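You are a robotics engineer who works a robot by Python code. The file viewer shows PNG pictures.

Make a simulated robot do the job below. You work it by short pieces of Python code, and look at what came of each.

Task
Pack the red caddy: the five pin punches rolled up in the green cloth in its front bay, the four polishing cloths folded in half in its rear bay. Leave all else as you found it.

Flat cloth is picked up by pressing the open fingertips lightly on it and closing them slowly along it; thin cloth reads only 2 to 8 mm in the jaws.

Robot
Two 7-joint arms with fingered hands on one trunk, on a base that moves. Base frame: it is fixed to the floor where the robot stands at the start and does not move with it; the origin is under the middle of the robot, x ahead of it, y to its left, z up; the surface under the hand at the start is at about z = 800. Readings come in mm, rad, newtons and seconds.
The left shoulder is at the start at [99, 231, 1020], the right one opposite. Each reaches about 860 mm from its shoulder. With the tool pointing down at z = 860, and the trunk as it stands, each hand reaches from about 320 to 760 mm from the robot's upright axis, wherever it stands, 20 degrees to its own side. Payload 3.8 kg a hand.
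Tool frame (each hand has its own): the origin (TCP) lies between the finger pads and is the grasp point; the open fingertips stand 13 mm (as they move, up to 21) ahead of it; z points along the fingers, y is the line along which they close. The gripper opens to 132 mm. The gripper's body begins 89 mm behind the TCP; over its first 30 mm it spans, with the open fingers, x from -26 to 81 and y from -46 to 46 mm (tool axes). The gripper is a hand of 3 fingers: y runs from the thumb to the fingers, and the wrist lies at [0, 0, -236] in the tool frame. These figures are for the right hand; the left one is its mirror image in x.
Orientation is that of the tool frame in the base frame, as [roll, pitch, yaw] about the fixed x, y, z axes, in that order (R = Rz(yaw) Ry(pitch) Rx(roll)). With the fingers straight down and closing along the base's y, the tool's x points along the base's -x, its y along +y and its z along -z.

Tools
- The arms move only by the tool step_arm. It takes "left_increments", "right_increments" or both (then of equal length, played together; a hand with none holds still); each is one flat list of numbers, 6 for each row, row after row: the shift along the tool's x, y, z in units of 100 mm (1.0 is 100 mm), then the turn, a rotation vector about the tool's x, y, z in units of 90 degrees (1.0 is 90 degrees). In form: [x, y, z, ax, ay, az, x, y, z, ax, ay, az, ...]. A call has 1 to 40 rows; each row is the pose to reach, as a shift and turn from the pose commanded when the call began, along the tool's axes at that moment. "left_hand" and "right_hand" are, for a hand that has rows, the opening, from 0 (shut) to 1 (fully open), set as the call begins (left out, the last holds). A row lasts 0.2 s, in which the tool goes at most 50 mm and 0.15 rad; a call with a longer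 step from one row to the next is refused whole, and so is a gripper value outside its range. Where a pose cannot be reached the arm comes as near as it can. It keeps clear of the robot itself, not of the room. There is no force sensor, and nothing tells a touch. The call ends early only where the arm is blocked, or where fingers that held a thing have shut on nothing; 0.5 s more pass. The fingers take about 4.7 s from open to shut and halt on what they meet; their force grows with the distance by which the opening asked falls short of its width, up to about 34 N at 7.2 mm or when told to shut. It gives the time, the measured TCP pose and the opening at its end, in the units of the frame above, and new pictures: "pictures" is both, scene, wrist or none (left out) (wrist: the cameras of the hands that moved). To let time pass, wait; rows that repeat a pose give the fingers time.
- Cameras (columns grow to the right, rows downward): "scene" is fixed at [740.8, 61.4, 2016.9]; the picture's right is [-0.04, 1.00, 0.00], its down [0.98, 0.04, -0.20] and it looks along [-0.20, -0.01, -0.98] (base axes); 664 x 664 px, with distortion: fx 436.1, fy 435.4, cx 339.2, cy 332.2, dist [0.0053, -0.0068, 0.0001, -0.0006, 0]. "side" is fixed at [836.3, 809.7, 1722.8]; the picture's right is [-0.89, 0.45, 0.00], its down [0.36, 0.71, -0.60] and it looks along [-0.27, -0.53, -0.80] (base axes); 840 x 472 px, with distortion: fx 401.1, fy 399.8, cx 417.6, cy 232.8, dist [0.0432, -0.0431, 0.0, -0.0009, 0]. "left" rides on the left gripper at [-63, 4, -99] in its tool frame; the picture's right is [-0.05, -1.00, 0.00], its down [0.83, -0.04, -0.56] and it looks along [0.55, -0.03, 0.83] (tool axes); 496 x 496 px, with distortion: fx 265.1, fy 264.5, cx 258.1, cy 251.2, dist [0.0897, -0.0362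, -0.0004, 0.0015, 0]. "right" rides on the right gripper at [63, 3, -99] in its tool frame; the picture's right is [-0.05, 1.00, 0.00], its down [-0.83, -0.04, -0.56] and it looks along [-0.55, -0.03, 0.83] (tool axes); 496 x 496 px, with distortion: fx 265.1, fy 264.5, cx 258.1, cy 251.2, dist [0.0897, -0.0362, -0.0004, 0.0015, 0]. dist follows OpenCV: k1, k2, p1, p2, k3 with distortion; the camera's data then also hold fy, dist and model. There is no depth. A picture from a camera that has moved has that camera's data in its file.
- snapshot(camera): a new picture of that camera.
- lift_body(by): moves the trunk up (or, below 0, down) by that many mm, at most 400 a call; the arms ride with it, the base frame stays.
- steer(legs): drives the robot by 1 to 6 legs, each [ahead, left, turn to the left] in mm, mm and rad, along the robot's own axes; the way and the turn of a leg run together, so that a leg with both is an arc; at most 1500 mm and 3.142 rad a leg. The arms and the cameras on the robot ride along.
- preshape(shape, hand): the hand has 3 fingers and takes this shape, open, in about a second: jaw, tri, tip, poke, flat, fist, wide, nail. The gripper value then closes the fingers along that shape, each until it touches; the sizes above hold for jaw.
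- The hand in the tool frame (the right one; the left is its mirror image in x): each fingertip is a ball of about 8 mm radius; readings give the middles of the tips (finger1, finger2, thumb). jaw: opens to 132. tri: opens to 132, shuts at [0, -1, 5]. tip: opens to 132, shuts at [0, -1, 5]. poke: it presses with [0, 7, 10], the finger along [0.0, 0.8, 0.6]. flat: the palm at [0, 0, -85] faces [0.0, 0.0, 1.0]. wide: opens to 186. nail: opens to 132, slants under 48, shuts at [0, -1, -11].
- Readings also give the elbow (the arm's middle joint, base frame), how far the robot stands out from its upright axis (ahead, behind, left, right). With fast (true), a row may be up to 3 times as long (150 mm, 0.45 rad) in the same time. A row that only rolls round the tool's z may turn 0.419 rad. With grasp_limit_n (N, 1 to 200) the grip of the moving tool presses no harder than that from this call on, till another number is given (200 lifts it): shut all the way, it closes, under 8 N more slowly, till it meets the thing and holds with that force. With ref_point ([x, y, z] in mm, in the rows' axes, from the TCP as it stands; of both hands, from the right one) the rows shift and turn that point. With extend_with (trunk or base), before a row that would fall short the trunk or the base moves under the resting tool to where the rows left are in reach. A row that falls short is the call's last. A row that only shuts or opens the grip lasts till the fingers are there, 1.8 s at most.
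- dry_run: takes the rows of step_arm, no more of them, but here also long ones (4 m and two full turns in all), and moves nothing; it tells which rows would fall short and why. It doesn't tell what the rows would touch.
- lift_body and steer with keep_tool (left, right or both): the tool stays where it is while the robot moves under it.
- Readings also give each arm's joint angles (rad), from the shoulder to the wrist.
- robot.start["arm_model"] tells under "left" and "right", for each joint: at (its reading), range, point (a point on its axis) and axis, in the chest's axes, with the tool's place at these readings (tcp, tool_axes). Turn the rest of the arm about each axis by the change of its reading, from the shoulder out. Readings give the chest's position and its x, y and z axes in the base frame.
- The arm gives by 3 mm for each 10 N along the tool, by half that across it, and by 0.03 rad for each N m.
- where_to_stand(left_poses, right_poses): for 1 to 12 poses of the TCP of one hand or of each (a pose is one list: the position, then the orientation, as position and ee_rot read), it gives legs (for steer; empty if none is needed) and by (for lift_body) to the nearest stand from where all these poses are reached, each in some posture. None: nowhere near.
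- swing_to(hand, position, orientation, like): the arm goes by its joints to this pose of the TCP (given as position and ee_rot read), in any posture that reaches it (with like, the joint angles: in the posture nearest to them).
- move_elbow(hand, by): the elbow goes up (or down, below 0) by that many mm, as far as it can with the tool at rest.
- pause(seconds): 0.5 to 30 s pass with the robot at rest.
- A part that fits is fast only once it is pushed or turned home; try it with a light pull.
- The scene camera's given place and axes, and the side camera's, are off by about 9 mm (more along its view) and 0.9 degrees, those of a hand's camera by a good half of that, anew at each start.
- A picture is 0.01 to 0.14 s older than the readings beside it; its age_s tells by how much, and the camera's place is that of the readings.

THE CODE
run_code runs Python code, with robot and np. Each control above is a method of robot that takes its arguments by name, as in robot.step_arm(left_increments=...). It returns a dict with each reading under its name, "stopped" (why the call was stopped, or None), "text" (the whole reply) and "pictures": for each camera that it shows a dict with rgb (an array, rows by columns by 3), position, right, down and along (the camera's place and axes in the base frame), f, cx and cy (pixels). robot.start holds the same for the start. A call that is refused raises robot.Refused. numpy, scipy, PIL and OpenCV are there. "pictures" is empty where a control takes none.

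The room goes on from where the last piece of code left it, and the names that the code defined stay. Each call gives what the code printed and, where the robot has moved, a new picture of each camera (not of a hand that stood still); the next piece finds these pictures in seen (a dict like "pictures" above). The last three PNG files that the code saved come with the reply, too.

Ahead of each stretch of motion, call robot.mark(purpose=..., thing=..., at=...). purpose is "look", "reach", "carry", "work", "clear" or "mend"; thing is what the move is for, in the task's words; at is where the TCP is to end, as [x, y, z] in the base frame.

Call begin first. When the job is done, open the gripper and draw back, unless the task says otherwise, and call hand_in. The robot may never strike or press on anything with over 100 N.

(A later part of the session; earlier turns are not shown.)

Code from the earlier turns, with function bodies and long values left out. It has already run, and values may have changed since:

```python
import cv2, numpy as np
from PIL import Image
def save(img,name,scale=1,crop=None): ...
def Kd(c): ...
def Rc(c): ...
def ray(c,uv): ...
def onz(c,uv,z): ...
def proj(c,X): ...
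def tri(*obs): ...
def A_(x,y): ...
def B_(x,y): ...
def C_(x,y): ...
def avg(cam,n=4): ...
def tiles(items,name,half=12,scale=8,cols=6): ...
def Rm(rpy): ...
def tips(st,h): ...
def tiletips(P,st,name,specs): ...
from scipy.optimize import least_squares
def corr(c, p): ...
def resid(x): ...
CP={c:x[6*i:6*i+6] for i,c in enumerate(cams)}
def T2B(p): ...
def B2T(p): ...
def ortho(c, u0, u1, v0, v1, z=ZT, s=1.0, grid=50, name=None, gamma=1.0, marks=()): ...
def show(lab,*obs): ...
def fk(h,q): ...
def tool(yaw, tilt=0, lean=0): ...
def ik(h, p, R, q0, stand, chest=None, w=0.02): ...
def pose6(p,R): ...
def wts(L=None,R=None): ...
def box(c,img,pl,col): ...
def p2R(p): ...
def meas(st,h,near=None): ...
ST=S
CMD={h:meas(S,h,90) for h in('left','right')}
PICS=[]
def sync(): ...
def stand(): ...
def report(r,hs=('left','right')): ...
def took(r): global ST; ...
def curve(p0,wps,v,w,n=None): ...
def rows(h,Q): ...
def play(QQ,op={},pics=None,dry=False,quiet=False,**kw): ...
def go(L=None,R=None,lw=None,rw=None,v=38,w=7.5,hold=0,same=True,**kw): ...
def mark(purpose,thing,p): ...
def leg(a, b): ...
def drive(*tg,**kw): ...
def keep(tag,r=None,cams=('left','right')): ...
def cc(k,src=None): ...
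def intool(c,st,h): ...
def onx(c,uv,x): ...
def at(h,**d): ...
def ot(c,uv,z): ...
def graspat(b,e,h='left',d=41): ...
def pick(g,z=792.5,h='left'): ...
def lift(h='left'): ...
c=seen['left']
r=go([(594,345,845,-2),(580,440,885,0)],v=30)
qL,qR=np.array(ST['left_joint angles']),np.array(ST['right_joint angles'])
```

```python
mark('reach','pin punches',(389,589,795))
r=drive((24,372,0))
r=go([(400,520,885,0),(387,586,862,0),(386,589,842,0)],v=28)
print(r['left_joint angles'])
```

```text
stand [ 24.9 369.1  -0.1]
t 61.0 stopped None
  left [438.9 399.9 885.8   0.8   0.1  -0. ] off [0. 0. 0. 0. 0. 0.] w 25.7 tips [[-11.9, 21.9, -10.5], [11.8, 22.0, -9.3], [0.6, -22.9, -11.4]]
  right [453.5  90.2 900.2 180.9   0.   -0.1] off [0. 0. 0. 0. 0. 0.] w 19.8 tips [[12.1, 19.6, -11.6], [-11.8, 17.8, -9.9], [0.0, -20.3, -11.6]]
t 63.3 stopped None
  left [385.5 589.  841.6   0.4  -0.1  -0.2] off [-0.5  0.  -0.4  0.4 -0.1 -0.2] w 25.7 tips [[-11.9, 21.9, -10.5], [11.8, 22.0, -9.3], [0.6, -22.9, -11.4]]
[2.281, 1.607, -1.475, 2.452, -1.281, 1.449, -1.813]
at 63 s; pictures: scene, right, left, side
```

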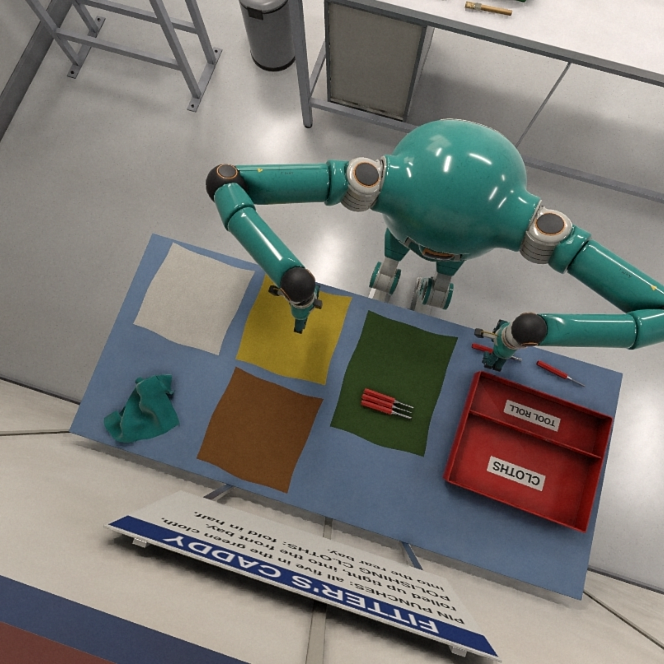

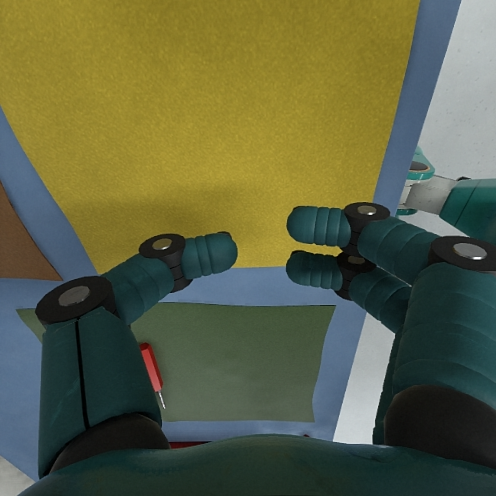

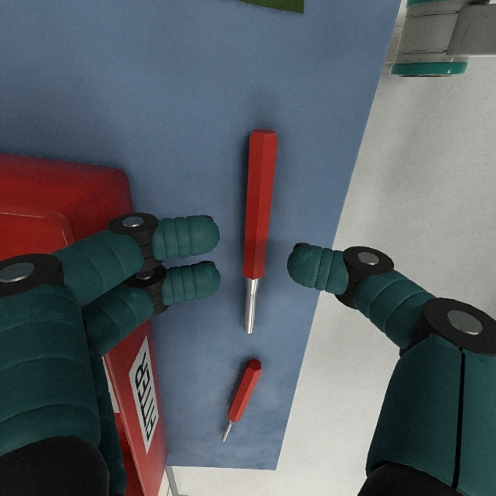

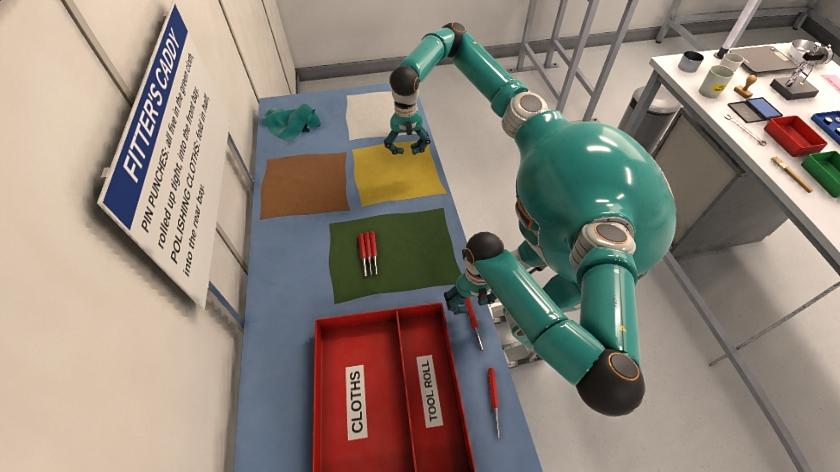

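```python
keep('pre1'); c=seen['left']
b=ot(c,(264,132),806); e=ot(c,(253,278),806); print(b,e,ot(c,(248,332),806))
print('wall foot',ot(c,(129,180),800),ot(c,(132,212),800),'rim',ot(c,(66,217),852))
g=graspat(b,e); print(g)
_=go([(g[0],g[1],812,g[2]),(g[0],g[1],791,g[2])],v=11,dry=True)
```

```text
[385.9 549.9 806. ] [386.8 637.4 806. ] [388.1 690.  806. ]
wall foot [455.6 579.1 800. ] [458.  597.8 800. ] rim [456.1 575.3 852. ]
(np.float64(383.8218242140648), np.float64(590.9235442813363), np.float64(-0.5893072363350598))
7 rows: every row is in reach
left fingertips at the last pose, as now bent (base frame): [[547.0, 448.0, 800.0], [554.0, 471.0, 800.0], [507.0, 472.0, 801.0]]
at 63 s; pictures: scene, side
```

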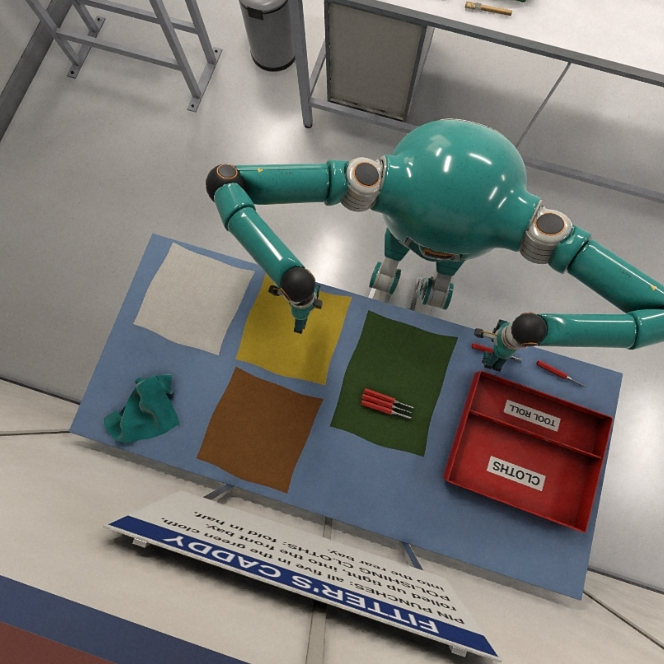

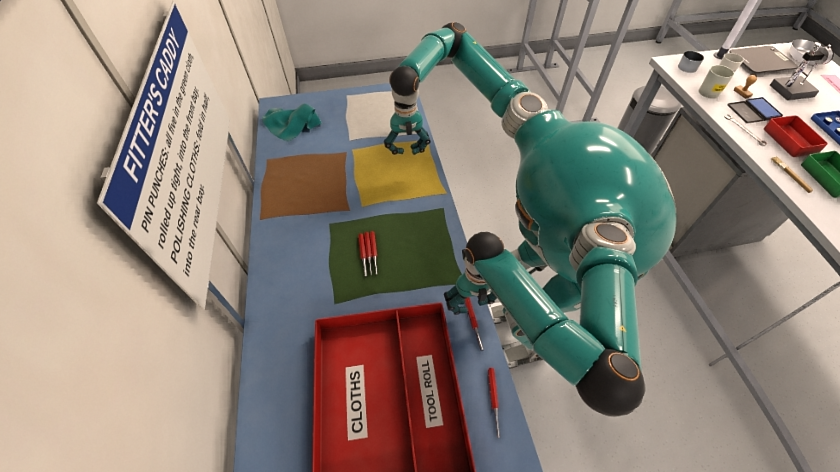

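```python
r=pick(g)
mark('carry','pin punches',(615,339,812))
r=lift()
assert r['left_width']>3
r=go([(405,480,862,-1),(540,370,860,-2),(615,339,830,-2.5)],v=30)
c=robot.snapshot(camera='left')['pictures']['left']; save(c['rgb'],'a.png',2)
```

```text
t 64.9 stopped None
  left [383.8 590.6 795.7  -0.6  -0.3  -0.2] off [-0.  -0.3  3.2 -0.  -0.3 -0.2] w 27.0 tips [[-11.6, 21.6, -11.1], [13.0, 21.5, -11.4], [-0.3, -23.5, -12.1]]
t 65.7 stopped None
  left [383.8 590.1 795.8  -0.6  -0.3  -0.3] off [ 0.  -0.8  1.6 -0.  -0.3 -0.3] w 15.2 tips [[-12.3, 14.1, -11.1], [11.7, 14.2, -10.7], [0.0, -15.7, -11.9]]
t 67.5 stopped None
  left [383.3 591.  832.2  -0.7  -0.1  -0.2] off [-0.5  0.1  0.  -0.1 -0.1 -0.2] w 8.1 tips [[-13.6, 11.3, -12.2], [11.5, 10.7, -10.9], [-0.8, -16.0, -12.3]]
t 70.9 stopped None
  left [615.2 339.  829.1  -2.4   0.1  -0.1] off [ 0.2  0.  -0.9  0.1  0.1 -0.1] w 7.8 tips [[-13.6, 11.3, -12.2], [11.5, 10.7, -10.9], [-0.8, -16.0, -12.3]]
at 71 s; pictures: scene, left, side, a.png
```

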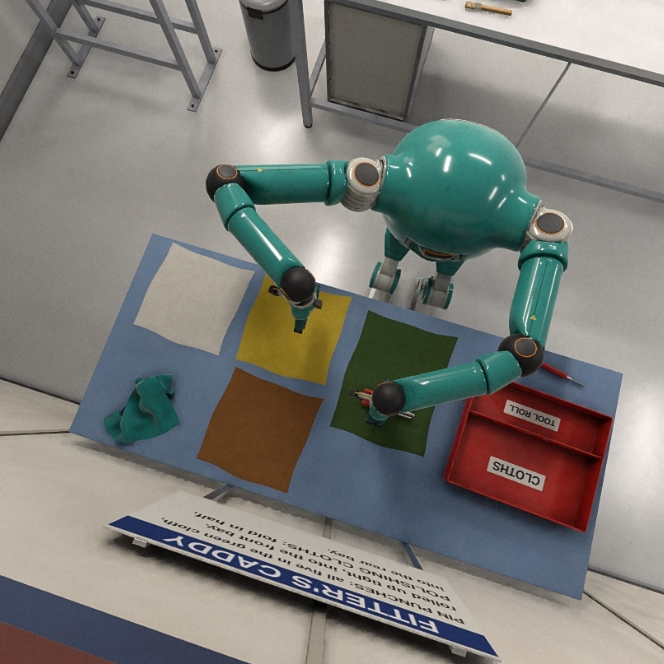

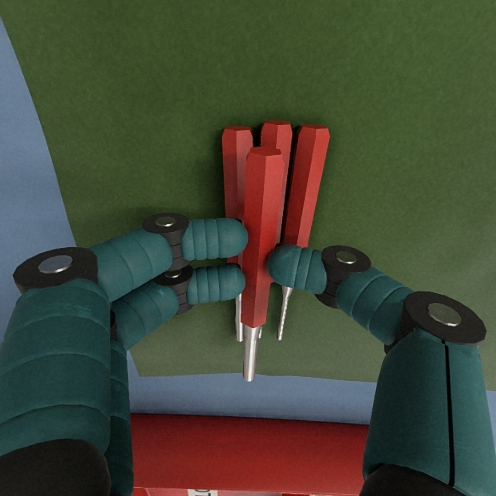

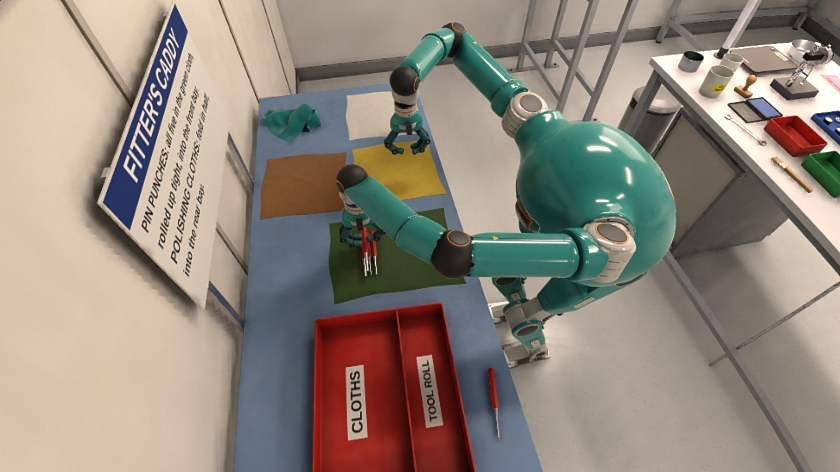

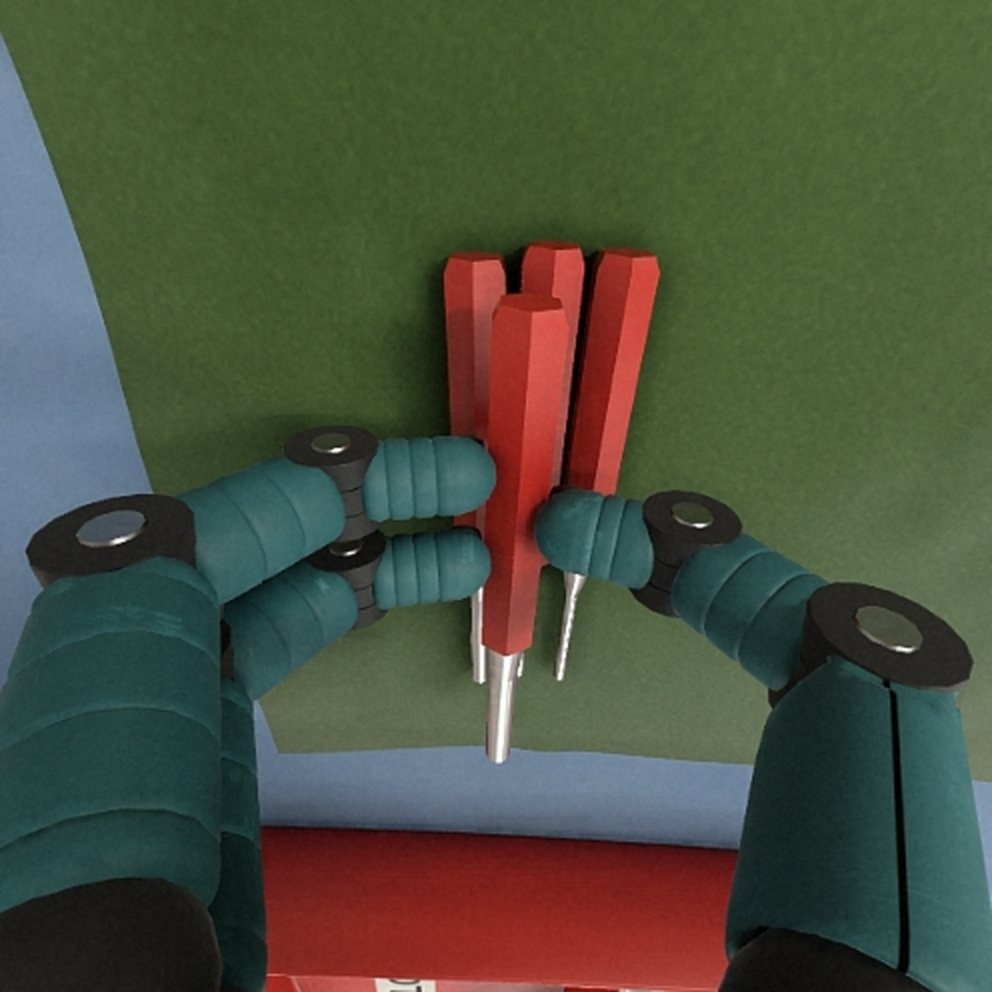

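```python
keep('over1'); c=seen['left']
print('far',ot(c,(237,129),807),ot(c,(239,341),807)); print('mid',ot(c,(276,124),807),ot(c,(260,338),807)); print('near',ot(c,(314,128),807),ot(c,(280,339),807))
print('held',ot(c,(265,151),840),ot(c,(254,327),840),ot(c,(249,380),840))
```

```text
far [625.2 296.8 807. ] [628.5 433.5 807. ]
mid [609.2 294.8 807. ] [613.8 430.2 807. ]
near [593.5 296.3 807. ] [599.9 431.  807. ]
held [614.3 297.6 840. ] [617.6 380.3 840. ] [620.4 424.9 840. ]
at 71 s; pictures: none, as the robot has not moved
```

```python
r=go([(617.4,338,811,-2.2)],v=9)
mark('clear','pin punches',(615,340,845))
r=play({'left':np.array([at('left',dz=.5)]*3)},{'left':27},pics='wrist')
save(r['pictures']['left']['rgb'],'a.png',1.5)
mark('reach','pin punches',(388,774,795))
r=go([(614,341,845,-2),(520,440,880,-4),(400,640,885,-8),(386,768,862,-10),(386,773,842,-10)],v=36)
```

```text
t 72.4 stopped None
  left [617.8 337.9 810.8  -2.4  -0.   -0.1] off [ 0.4 -0.1 -0.2 -0.2 -0.  -0.1] w 7.8 tips [[-13.6, 11.3, -12.2], [11.5, 10.7, -10.9], [-0.2, -13.5, -11.8]]
t 74.1 stopped None
  left [617.5 337.9 811.   -2.4  -0.   -0.1] off [ 0.1 -0.1 -0.5 -0.2 -0.  -0.1] w 25.4 tips [[-11.9, 20.6, -10.3], [11.7, 22.2, -9.8], [0.2, -22.8, -11.7]]
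t 78.7 stopped None
  left [386.3 772.7 841.1 -10.1   0.2  -0.3] off [ 0.3 -0.3 -0.9 -0.1  0.2 -0.3] w 25.4 tips [[-11.9, 20.6, -10.3], [11.7, 22.2, -9.8], [0.2, -22.8, -11.7]]
at 79 s; pictures: scene, left, side, a.png
```

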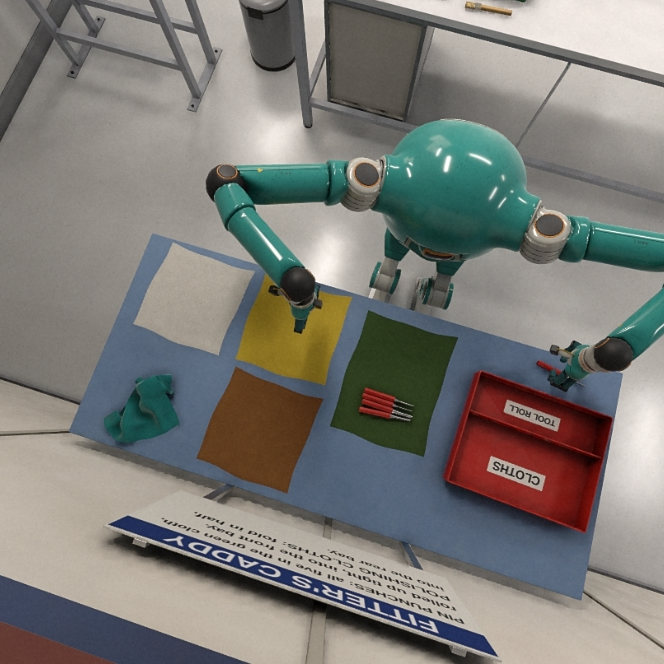

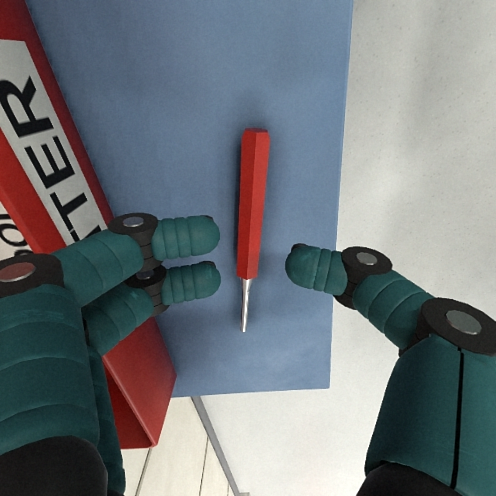

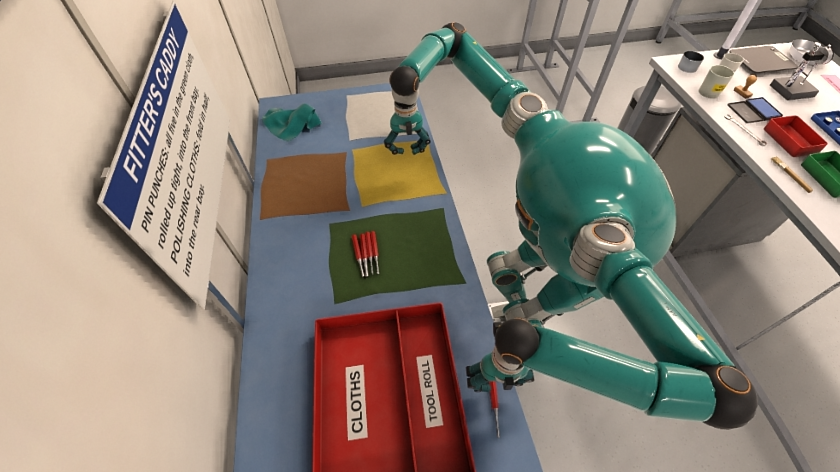

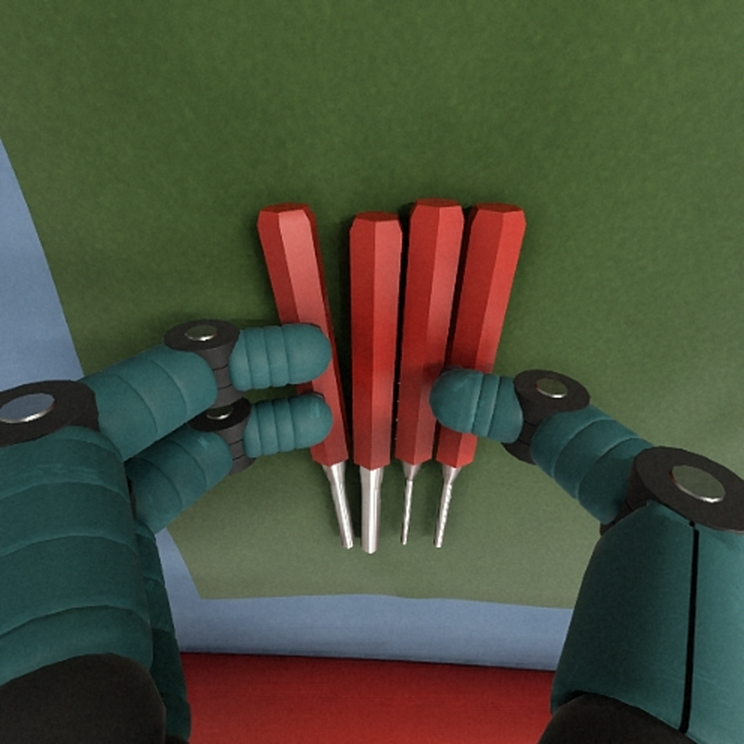

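```python
keep('pre2'); c=seen['left']
b=ot(c,(256,131),806); e=ot(c,(247,278),806); print(b,e,ot(c,(243,330),806))
g=graspat(b,e); print(g)
r=pick(g,z=793.5)
mark('carry','pin punches',(610,339,812))
r=lift()
assert r['left_width']>3
r=go([(388,720,868,g[2]+1),(410,520,880,-5),(540,375,865,-3),(609,338,832,-2.5)],v=36)
c=robot.snapshot(camera='left')['pictures']['left']; save(c['rgb'],'a.png',2)
```

```text
[382.8 733.4 806. ] [399.8 819.5 806. ] [410.  868.6 806. ]
(np.float64(388.2892630825613), np.float64(774.1077141437644), np.float64(-11.169093970050696))
t 80.3 stopped None
  left [389.4 773.6 796.3 -10.9  -0.1  -0.3] off [ 1.2 -0.5  2.8  0.3 -0.1 -0.3] w 26.4 tips [[-12.3, 21.1, -10.9], [11.9, 21.0, -10.7], [0.2, -22.8, -11.7]]
t 81.2 stopped None
  left [389.3 773.9 796.4 -10.9  -0.   -0.3] off [ 1.  -0.2  1.6  0.3 -0.  -0.3] w 13.9 tips [[-11.4, 12.5, -11.4], [12.4, 12.3, -10.9], [-0.2, -15.7, -12.4]]
t 83.1 stopped None
  left [388.6 773.9 832.6 -10.9   0.1  -0.4] off [ 0.3 -0.2 -0.2  0.2  0.1 -0.4] w 8.4 tips [[-11.5, 10.3, -11.5], [11.9, 11.7, -10.5], [-1.2, -13.4, -12.6]]
t 87.2 stopped None
  left [609.3 337.7 830.9  -2.6   0.1   0.1] off [ 0.3 -0.3 -1.1 -0.1  0.1  0.1] w 7.4 tips [[-11.5, 10.3, -11.5], [12.4, 10.4, -11.0], [-1.2, -13.4, -12.6]]
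at 87 s; pictures: scene, left, side, a.png
```

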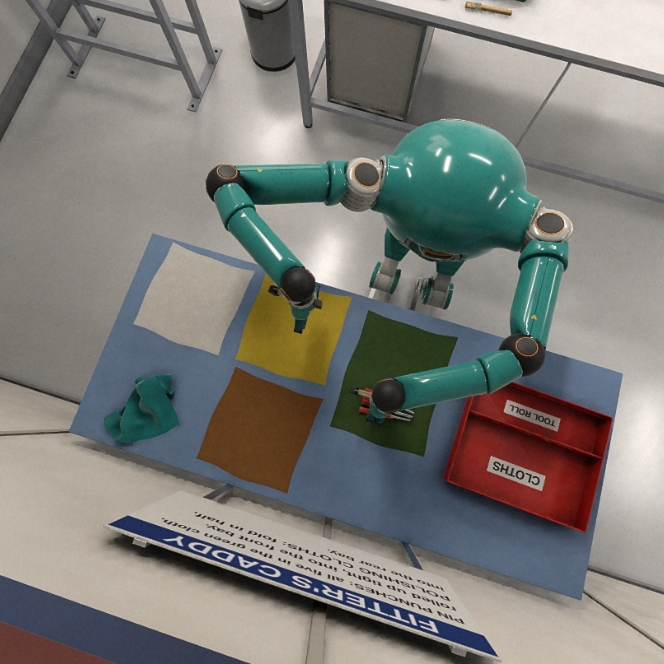

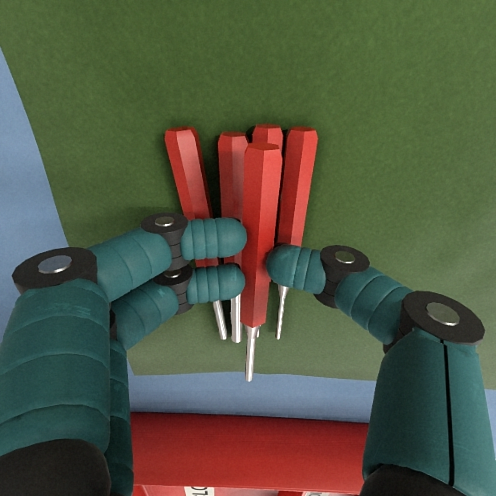

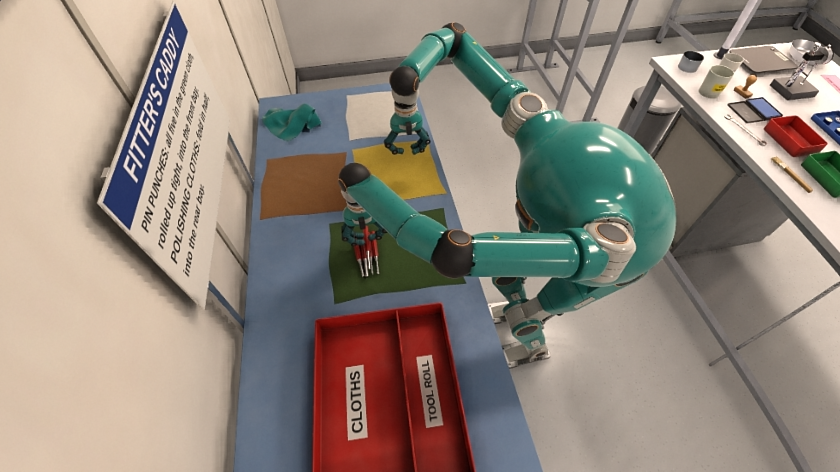

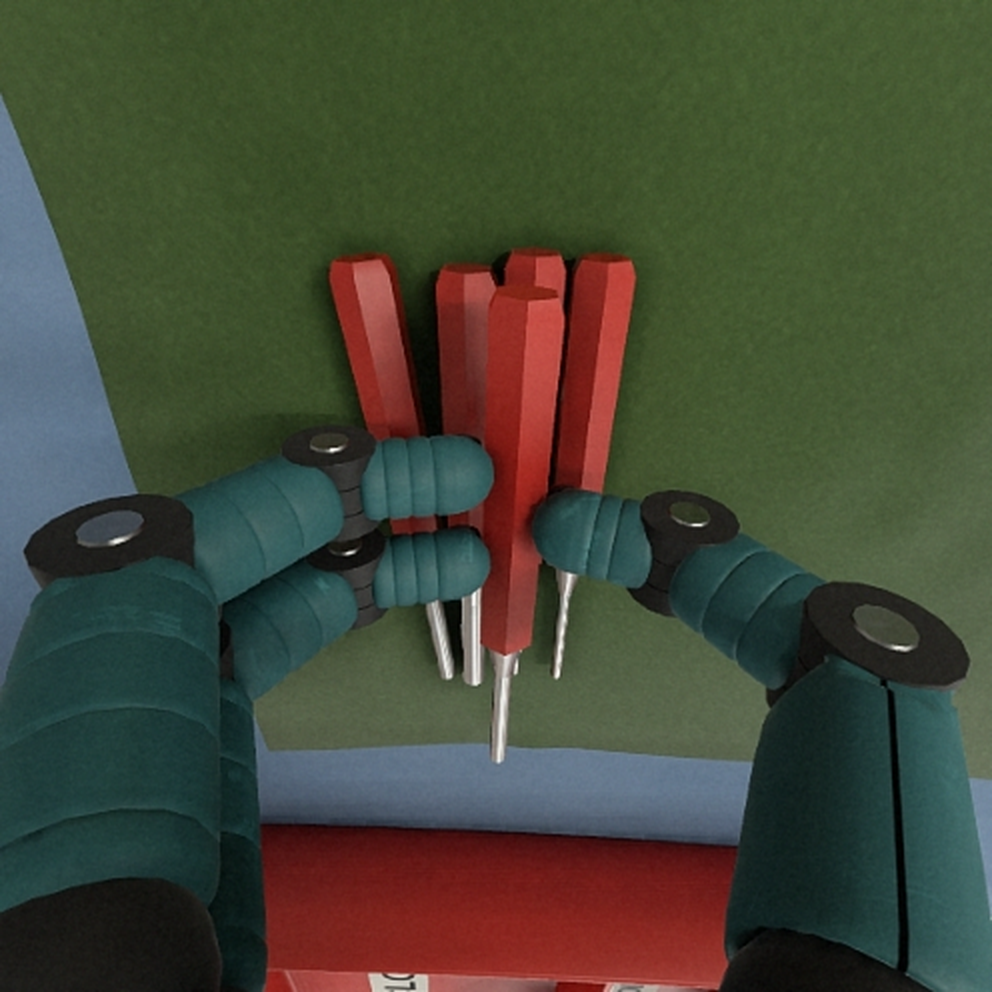

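```python
keep('over2'); c=seen['left']
mb,mt=ot(c,(267.5,128),807),ot(c,(258,336),807); hb,ht=ot(c,(263,147),842),ot(c,(249.5,380),842)
print(mb,mt,hb,ht,'near',ot(c,(302,130),807),'P1',ot(c,(233.5,135),807),'P3',ot(c,(181,130),807))
du=np.interp(338,[mb[1],mt[1]],[mb[0],mt[0]])-np.interp(338,[hb[1],ht[1]],[hb[0],ht[0]])
dy=-np.degrees((mt[0]-mb[0])/(mt[1]-mb[1])-(ht[0]-hb[0])/(ht[1]-hb[1])); print(du,dy)
r=go([at('left',du=du,dv=1,z=809.5,dyaw=dy)],v=8)
mark('clear','pin punches',(640,430,880))
r=play({'left':np.array([at('left',dz=.8)]*3)},{'left':24},pics='wrist')
save(r['pictures']['left']['rgb'],'a.png',1.5)
```

```text
[606.5 295.2 807. ] [609.5 429.4 807. ] [609.  294.9 842. ] [614.5 423.6 842. ] near [592.  295.9 807. ] P1 [620.9 298.  807. ] P3 [642.8 296.4 807. ]
-3.3850994178862948 1.1677079396860364
t 88.4 stopped None
  left [606.7 338.8 811.5  -1.5  -0.1  -0.2] off [ 1.1 -0.2  2.  -0.2 -0.1 -0.2] w 7.8 tips [[-11.5, 10.3, -11.5], [12.4, 10.4, -11.0], [-1.2, -13.4, -12.6]]
t 90.0 stopped None
  left [606.7 338.9 810.   -1.5   0.   -0.1] off [ 1.1 -0.1 -0.3 -0.2  0.  -0.1] w 24.2 tips [[-12.0, 19.9, -11.0], [11.8, 19.8, -11.3], [-0.1, -21.5, -12.3]]
at 90 s; pictures: scene, left, side, a.png
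```

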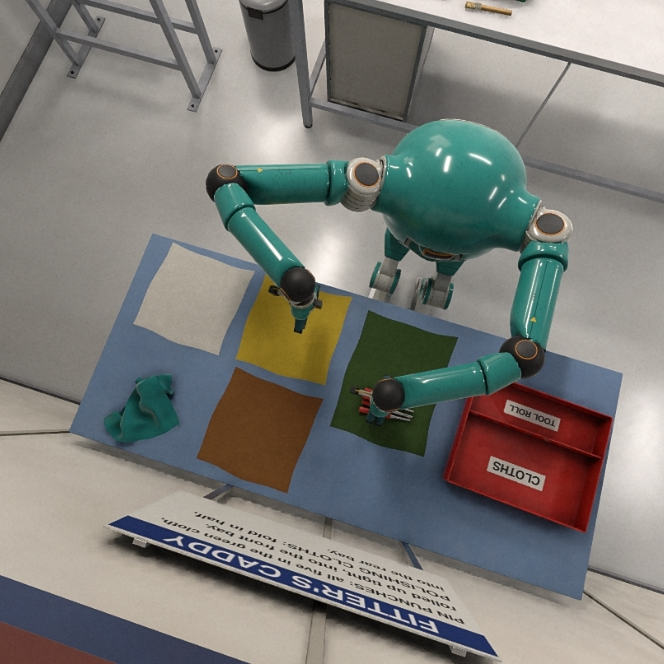

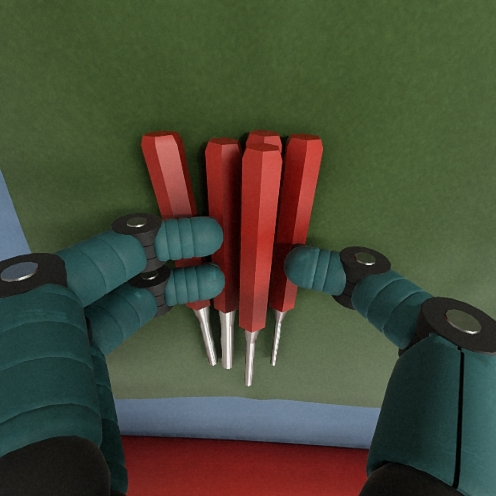

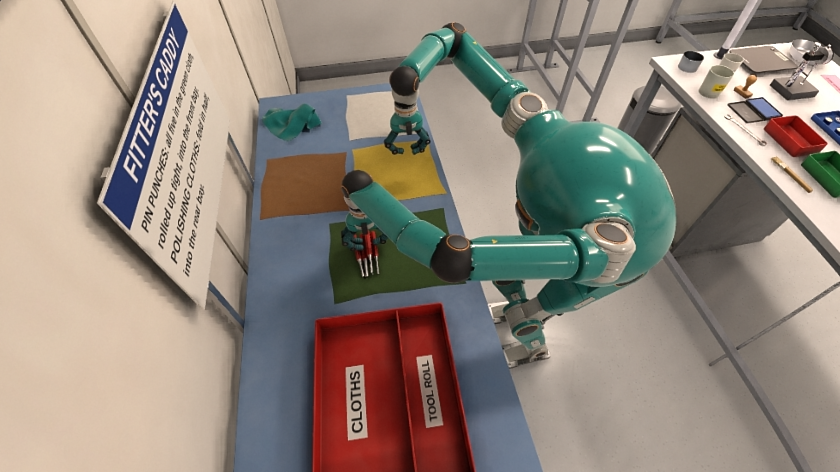

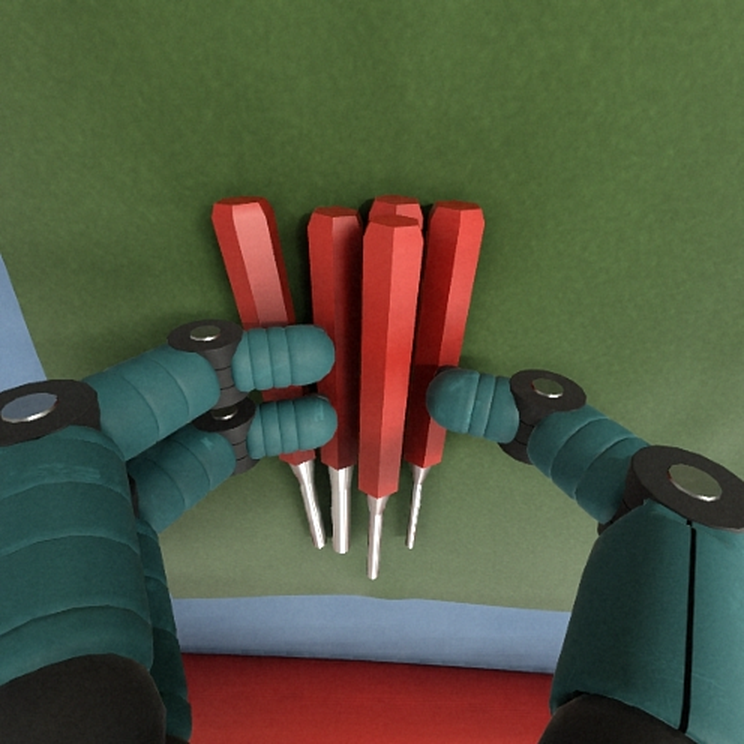

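```python
mark('clear','pin punches',(625,375,880))
r=go([(607,340,840,-1),(625,375,880,0)],v=22,quiet=True)
mark('reach','green cloth',(683,468,813))
for h in('right','left'): r=robot.preshape(shape='jaw',hand=h); took(r)
r=go([(665,445,880,0),(682,468,850,0)],[(600,200,900,180),(688,262,850,180)],lw=34,rw=34,v=20)
```

```text
t 97.4 stopped None
  left [683.  468.3 849.6  -0.3  -0.3  -0.2] off [ 1.   0.3 -0.4 -0.3 -0.3 -0.2] w 33.5 tips [[-11.4, 25.1, 5.2], [11.7, 25.4, 4.6], [0.2, -26.0, 4.5]]
  right [688.2 262.1 849.7 179.9  -0.   -0.1] off [ 0.2  0.1 -0.3 -0.1 -0.  -0.1] w 33.2 tips [[12.0, 24.6, 4.5], [-12.5, 24.2, 4.6], [-0.3, -26.2, 4.5]]
at 97 s; pictures: scene, right, left, side
```

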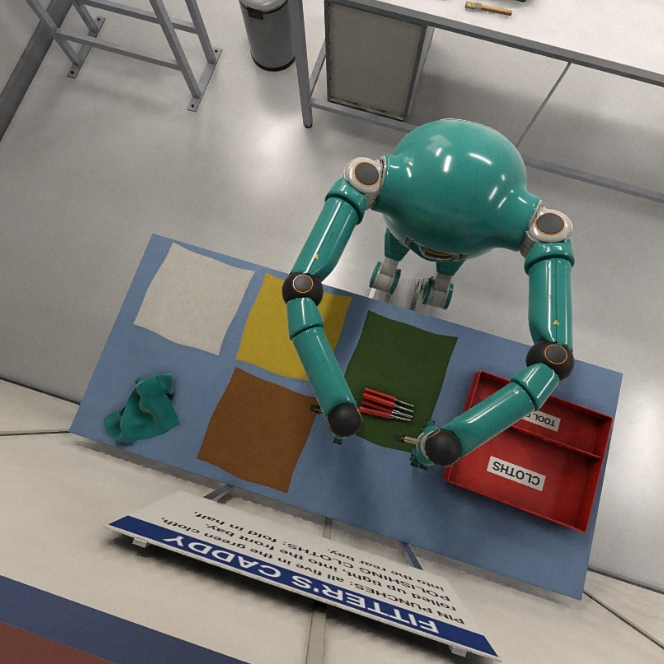

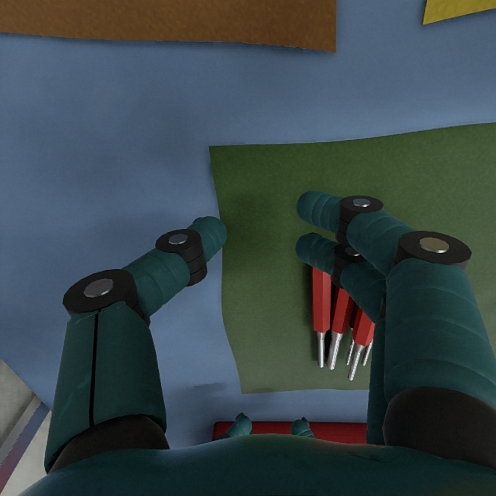

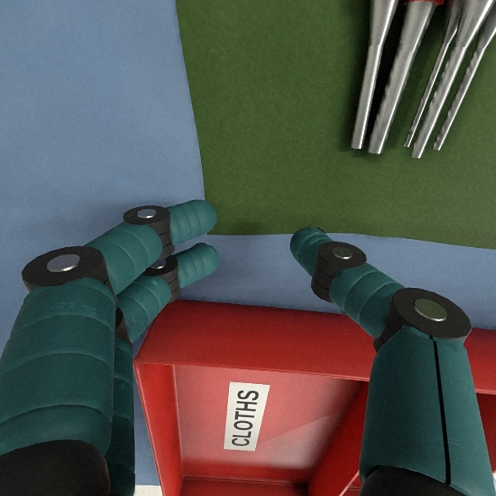

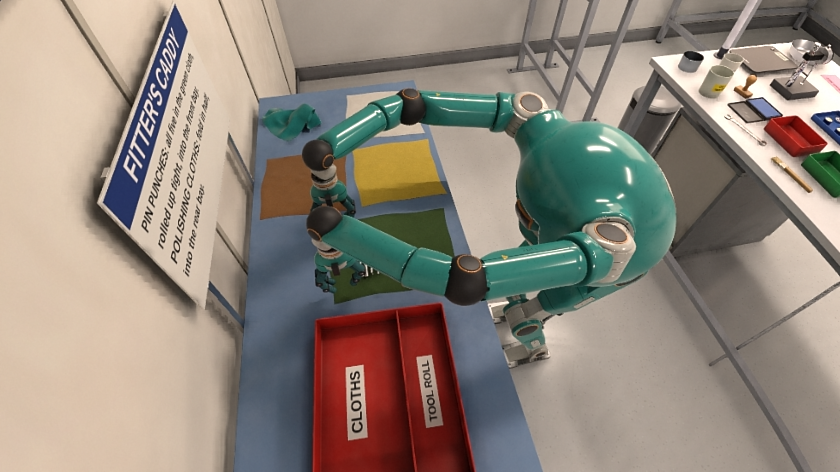

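```python
keep('preflap')
def getp(tag,cam): return [p for p in PICS if p['tag']==tag and p['cam']==cam][-1]
obsT={'right':[('nail28',[(311.9,223.5),(309.2,268.4),(209.6,252.3)]),('pre35',[(313.5,208),(310.3,249.5),(210,233)])],
      'left':[('nail28',[(200.7,234.5),(202.6,281),(306.9,266)]),('pre35',[(200.5,215.5),(204,258),(306,245)])]}
# punch features seen from several heights
obsP={'right':[[('pre35',(254,125)),('at35',(254,146))],[('miss35',(260.5,125)),('nailopen',(260.5,125)),('nail28',(259,133.5)),('nail797',(260,154.5))]],
      'left':[[('nailopen',(264,243)),('nail28',(262,271)),('nail797',(261,336))],[('nailopen',(263,293)),('nail28',(261,326)),('nail797',(259,389))]]}
HC={}
for h in('right','left'):
    zt={'right':801.5,'left':799}[h]+6
    def f(x):
        r=list(x[:3]/5)+list(x[3:6]/.006)
        for tag,uvs in obsT[h]:
            p=getp(tag,h); c=corr(intool(p['c'],p['st'],h),x[:6]); X=np.array(p['st'][h+'_fingertips']); X[2,1]+=2.8
            r+=list((proj(c,X)-uvs).ravel()/2)
        for j,o in enumerate(obsP[h]):
            X=np.r_[x[6+2*j:8+2*j],zt+(2 if j==0 or h=='right' else 0)]
            for tag,uv in o: r+=list((proj(corr(getp(tag,h)['c'],x[:6]),X)[0]-uv)/1.5)
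        return np.array(r)
    x0=np.r_[np.zeros(6),np.concatenate([onz(getp(o[0][0],h)['c'],o[0][1],zt)[:2] for o in obsP[h]])]
    s=least_squares(f,x0,x_scale='jac'); HC[h]=s.x[:6]; print(h,s.x[:3].round(1),np.degrees(s.x[3:6]).round(2),np.sqrt(np.mean(s.fun**2)))
CP.update(HC)
a=ortho(cc('left'),600,760,400,540,z=801,s=5,grid=10,marks=[CMD['left']]); b=ortho(cc('right'),600,760,200,340,z=803,s=5,grid=10,marks=[CMD['right']])
Image.fromarray(np.hstack([a,b])).save('a.png')
```

```text
right [-1.2  3.9 -5.5] [ 0.06  0.06 -0.01] 0.46820345170388694
left [ 1.9 -1.5 -0.2] [-0.06 -0.03  0.01] 0.5011854215731012
at 97 s; pictures: a.png
```

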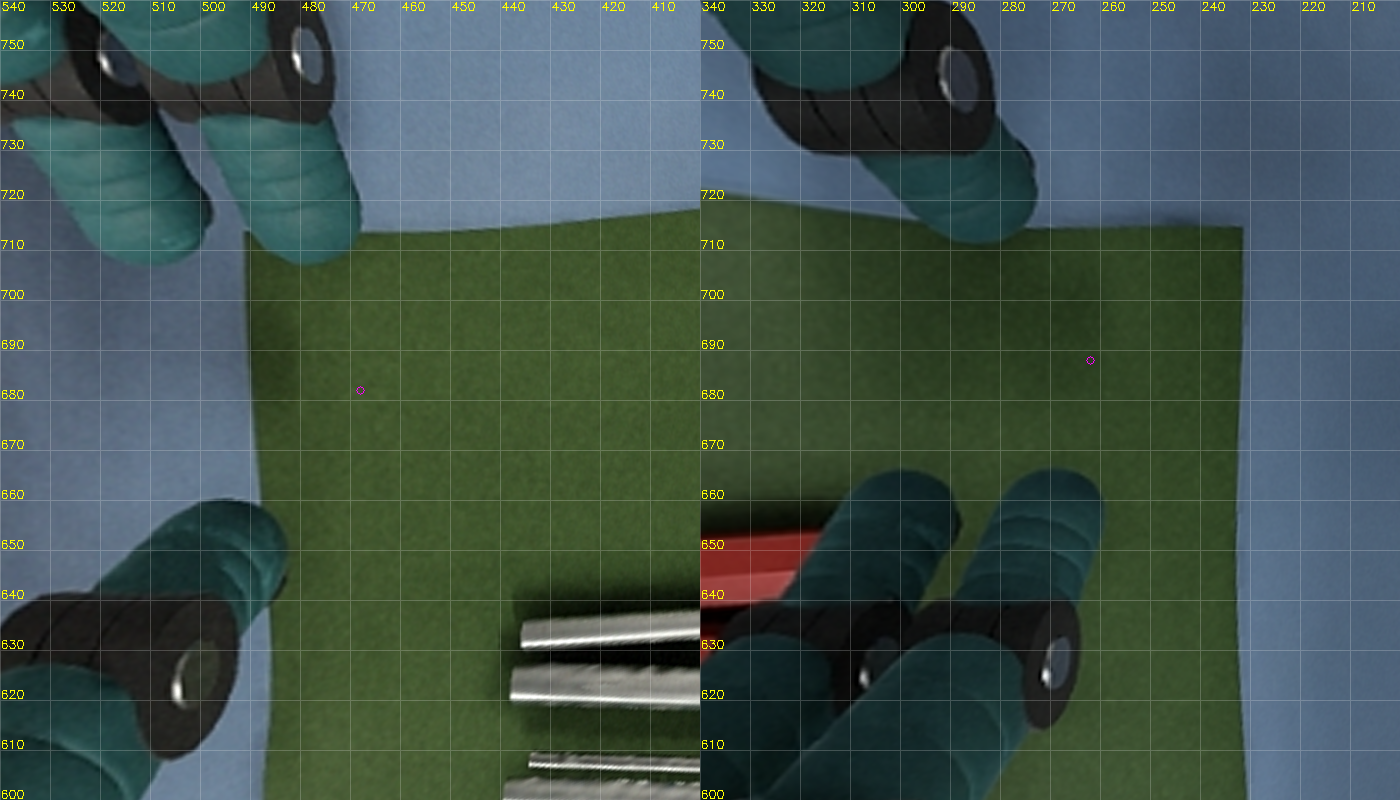

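```python
r=go([(683.5,465,828,0),(683.5,465,814,0)],[(685,260,830,180),(685,260,816,180)],v=11)
```

```text
t 99.0 stopped None
  left [684.2 465.2 812.8  -0.3  -0.3  -0.2] off [ 0.7  0.2 -1.2 -0.3 -0.3 -0.2] w 33.5 tips [[-11.4, 25.1, 5.2], [11.7, 25.4, 4.6], [0.2, -26.0, 4.5]]
  right [685.2 259.8 815.7 179.8  -0.1  -0.1] off [ 0.2 -0.2 -0.3 -0.2 -0.1 -0.1] w 33.2 tips [[12.0, 24.6, 4.5], [-12.5, 24.2, 4.6], [-0.3, -26.2, 4.5]]
at 99 s; pictures: scene, right, left, side
```

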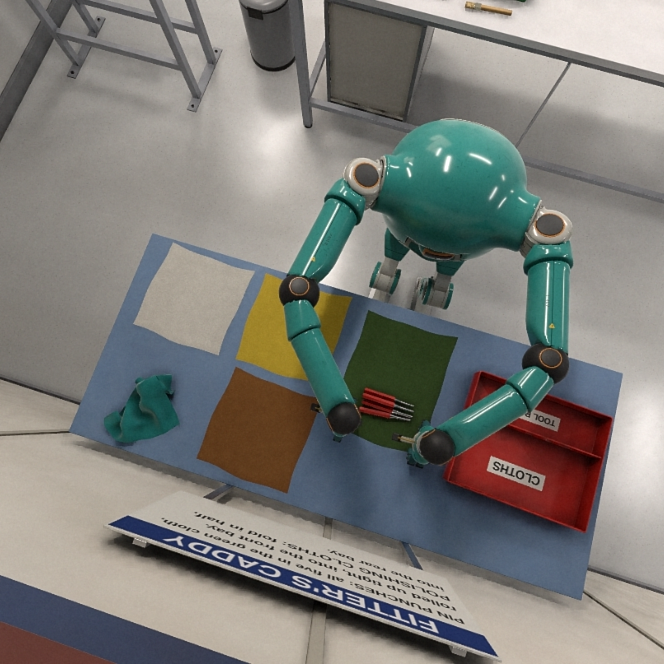

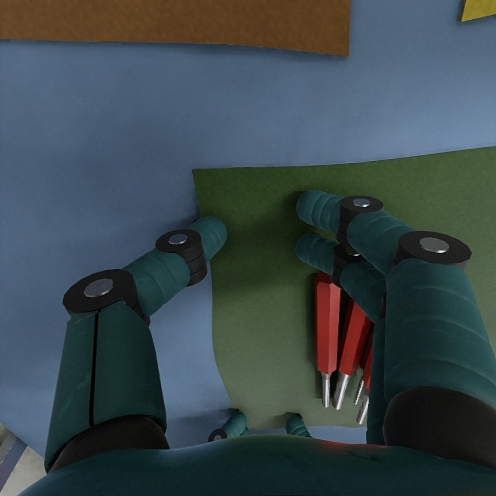

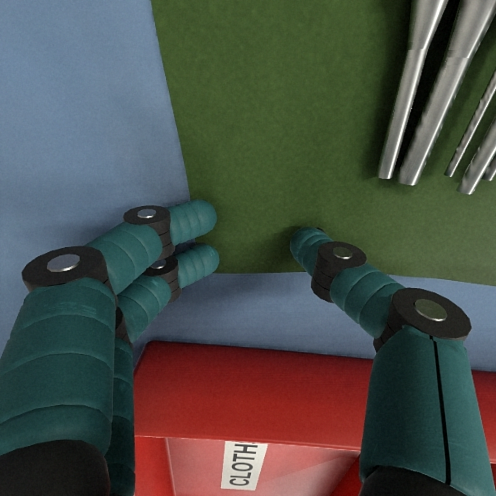

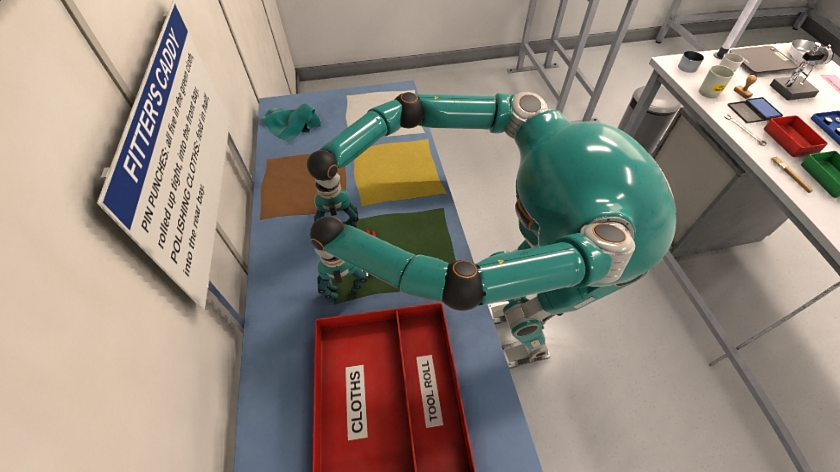

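```python
r=play({'left':np.array([at('left',dz=-1.5,du=-.5),at('left',dz=-3,du=-.5)]),'right':np.array([at('right',dz=-1,du=-2),at('right',dz=-3,du=-2.5)])})
```

```text
t 99.7 stopped None
  left [683.7 465.  811.8  -0.3  -0.3  -0.3] off [ 0.7 -0.   0.8 -0.3 -0.3 -0.3] w 33.8 tips [[-11.4, 25.1, 5.2], [11.7, 25.4, 4.6], [0.2, -26.0, 4.5]]
  right [682.2 260.3 814.5 179.9  -0.2  -0.1] off [-0.3  0.3  1.5 -0.1 -0.2 -0.1] w 33.2 tips [[11.8, 24.2, 5.7], [-12.5, 24.2, 4.6], [-0.3, -26.2, 4.5]]
at 100 s; pictures: scene, side
```

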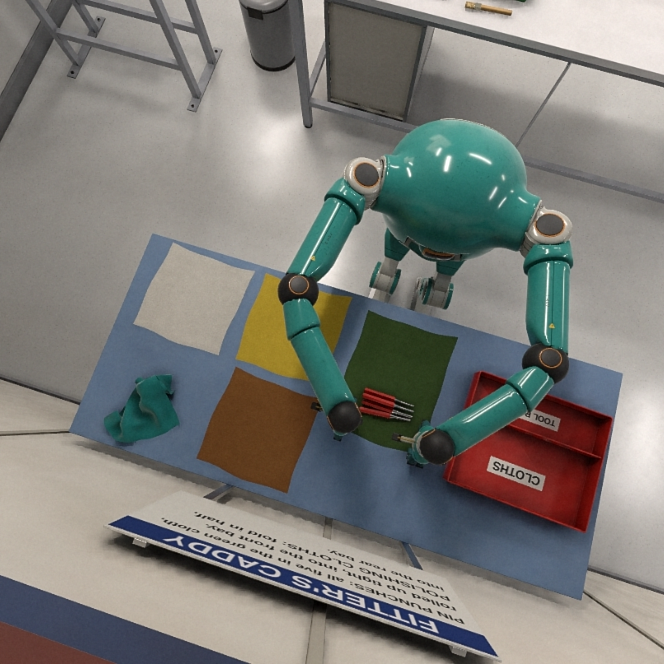

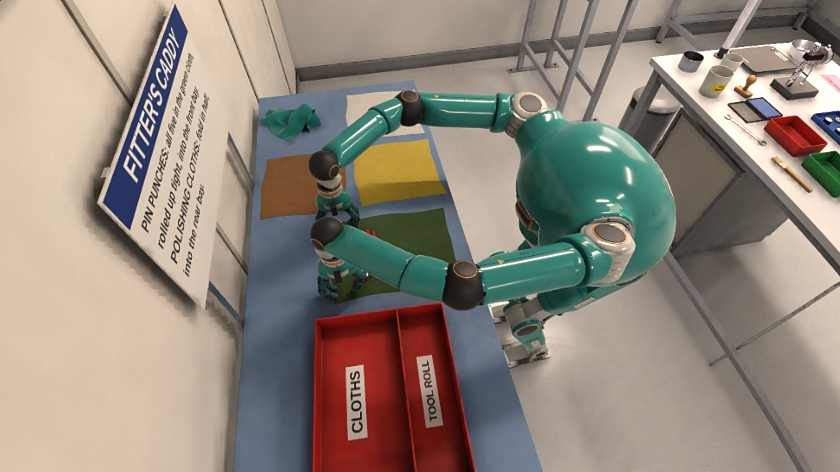

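```python
mark('work','green cloth',(666,465,812))
ds=[-2.8,-5.6,-8.4,-11.2,-14,-17,-17,-17]
r=play({h:np.array([at(h,du=d) for d in ds]) for h in CMD},{'left':0,'right':0},grasp_limit_n=15)
```

```text
t 102.0 stopped None
  left [666.8 464.6 813.7   0.2  -0.1  -0.1] off [ 0.8 -0.4  2.7  0.2 -0.1 -0.1] w 0.0 tips [[-12.2, 4.9, 6.4], [12.6, 7.3, 5.6], [0.2, -11.0, 5.7]]
  right [665.3 260.6 815.5 179.9  -0.3   0.1] off [-0.2  0.6  2.5 -0.1 -0.3  0.1] w 0.0 tips [[12.2, 5.5, 6.1], [-12.2, 7.1, 5.4], [0.4, -9.5, 4.9]]
at 102 s; pictures: scene, right, left, side
```

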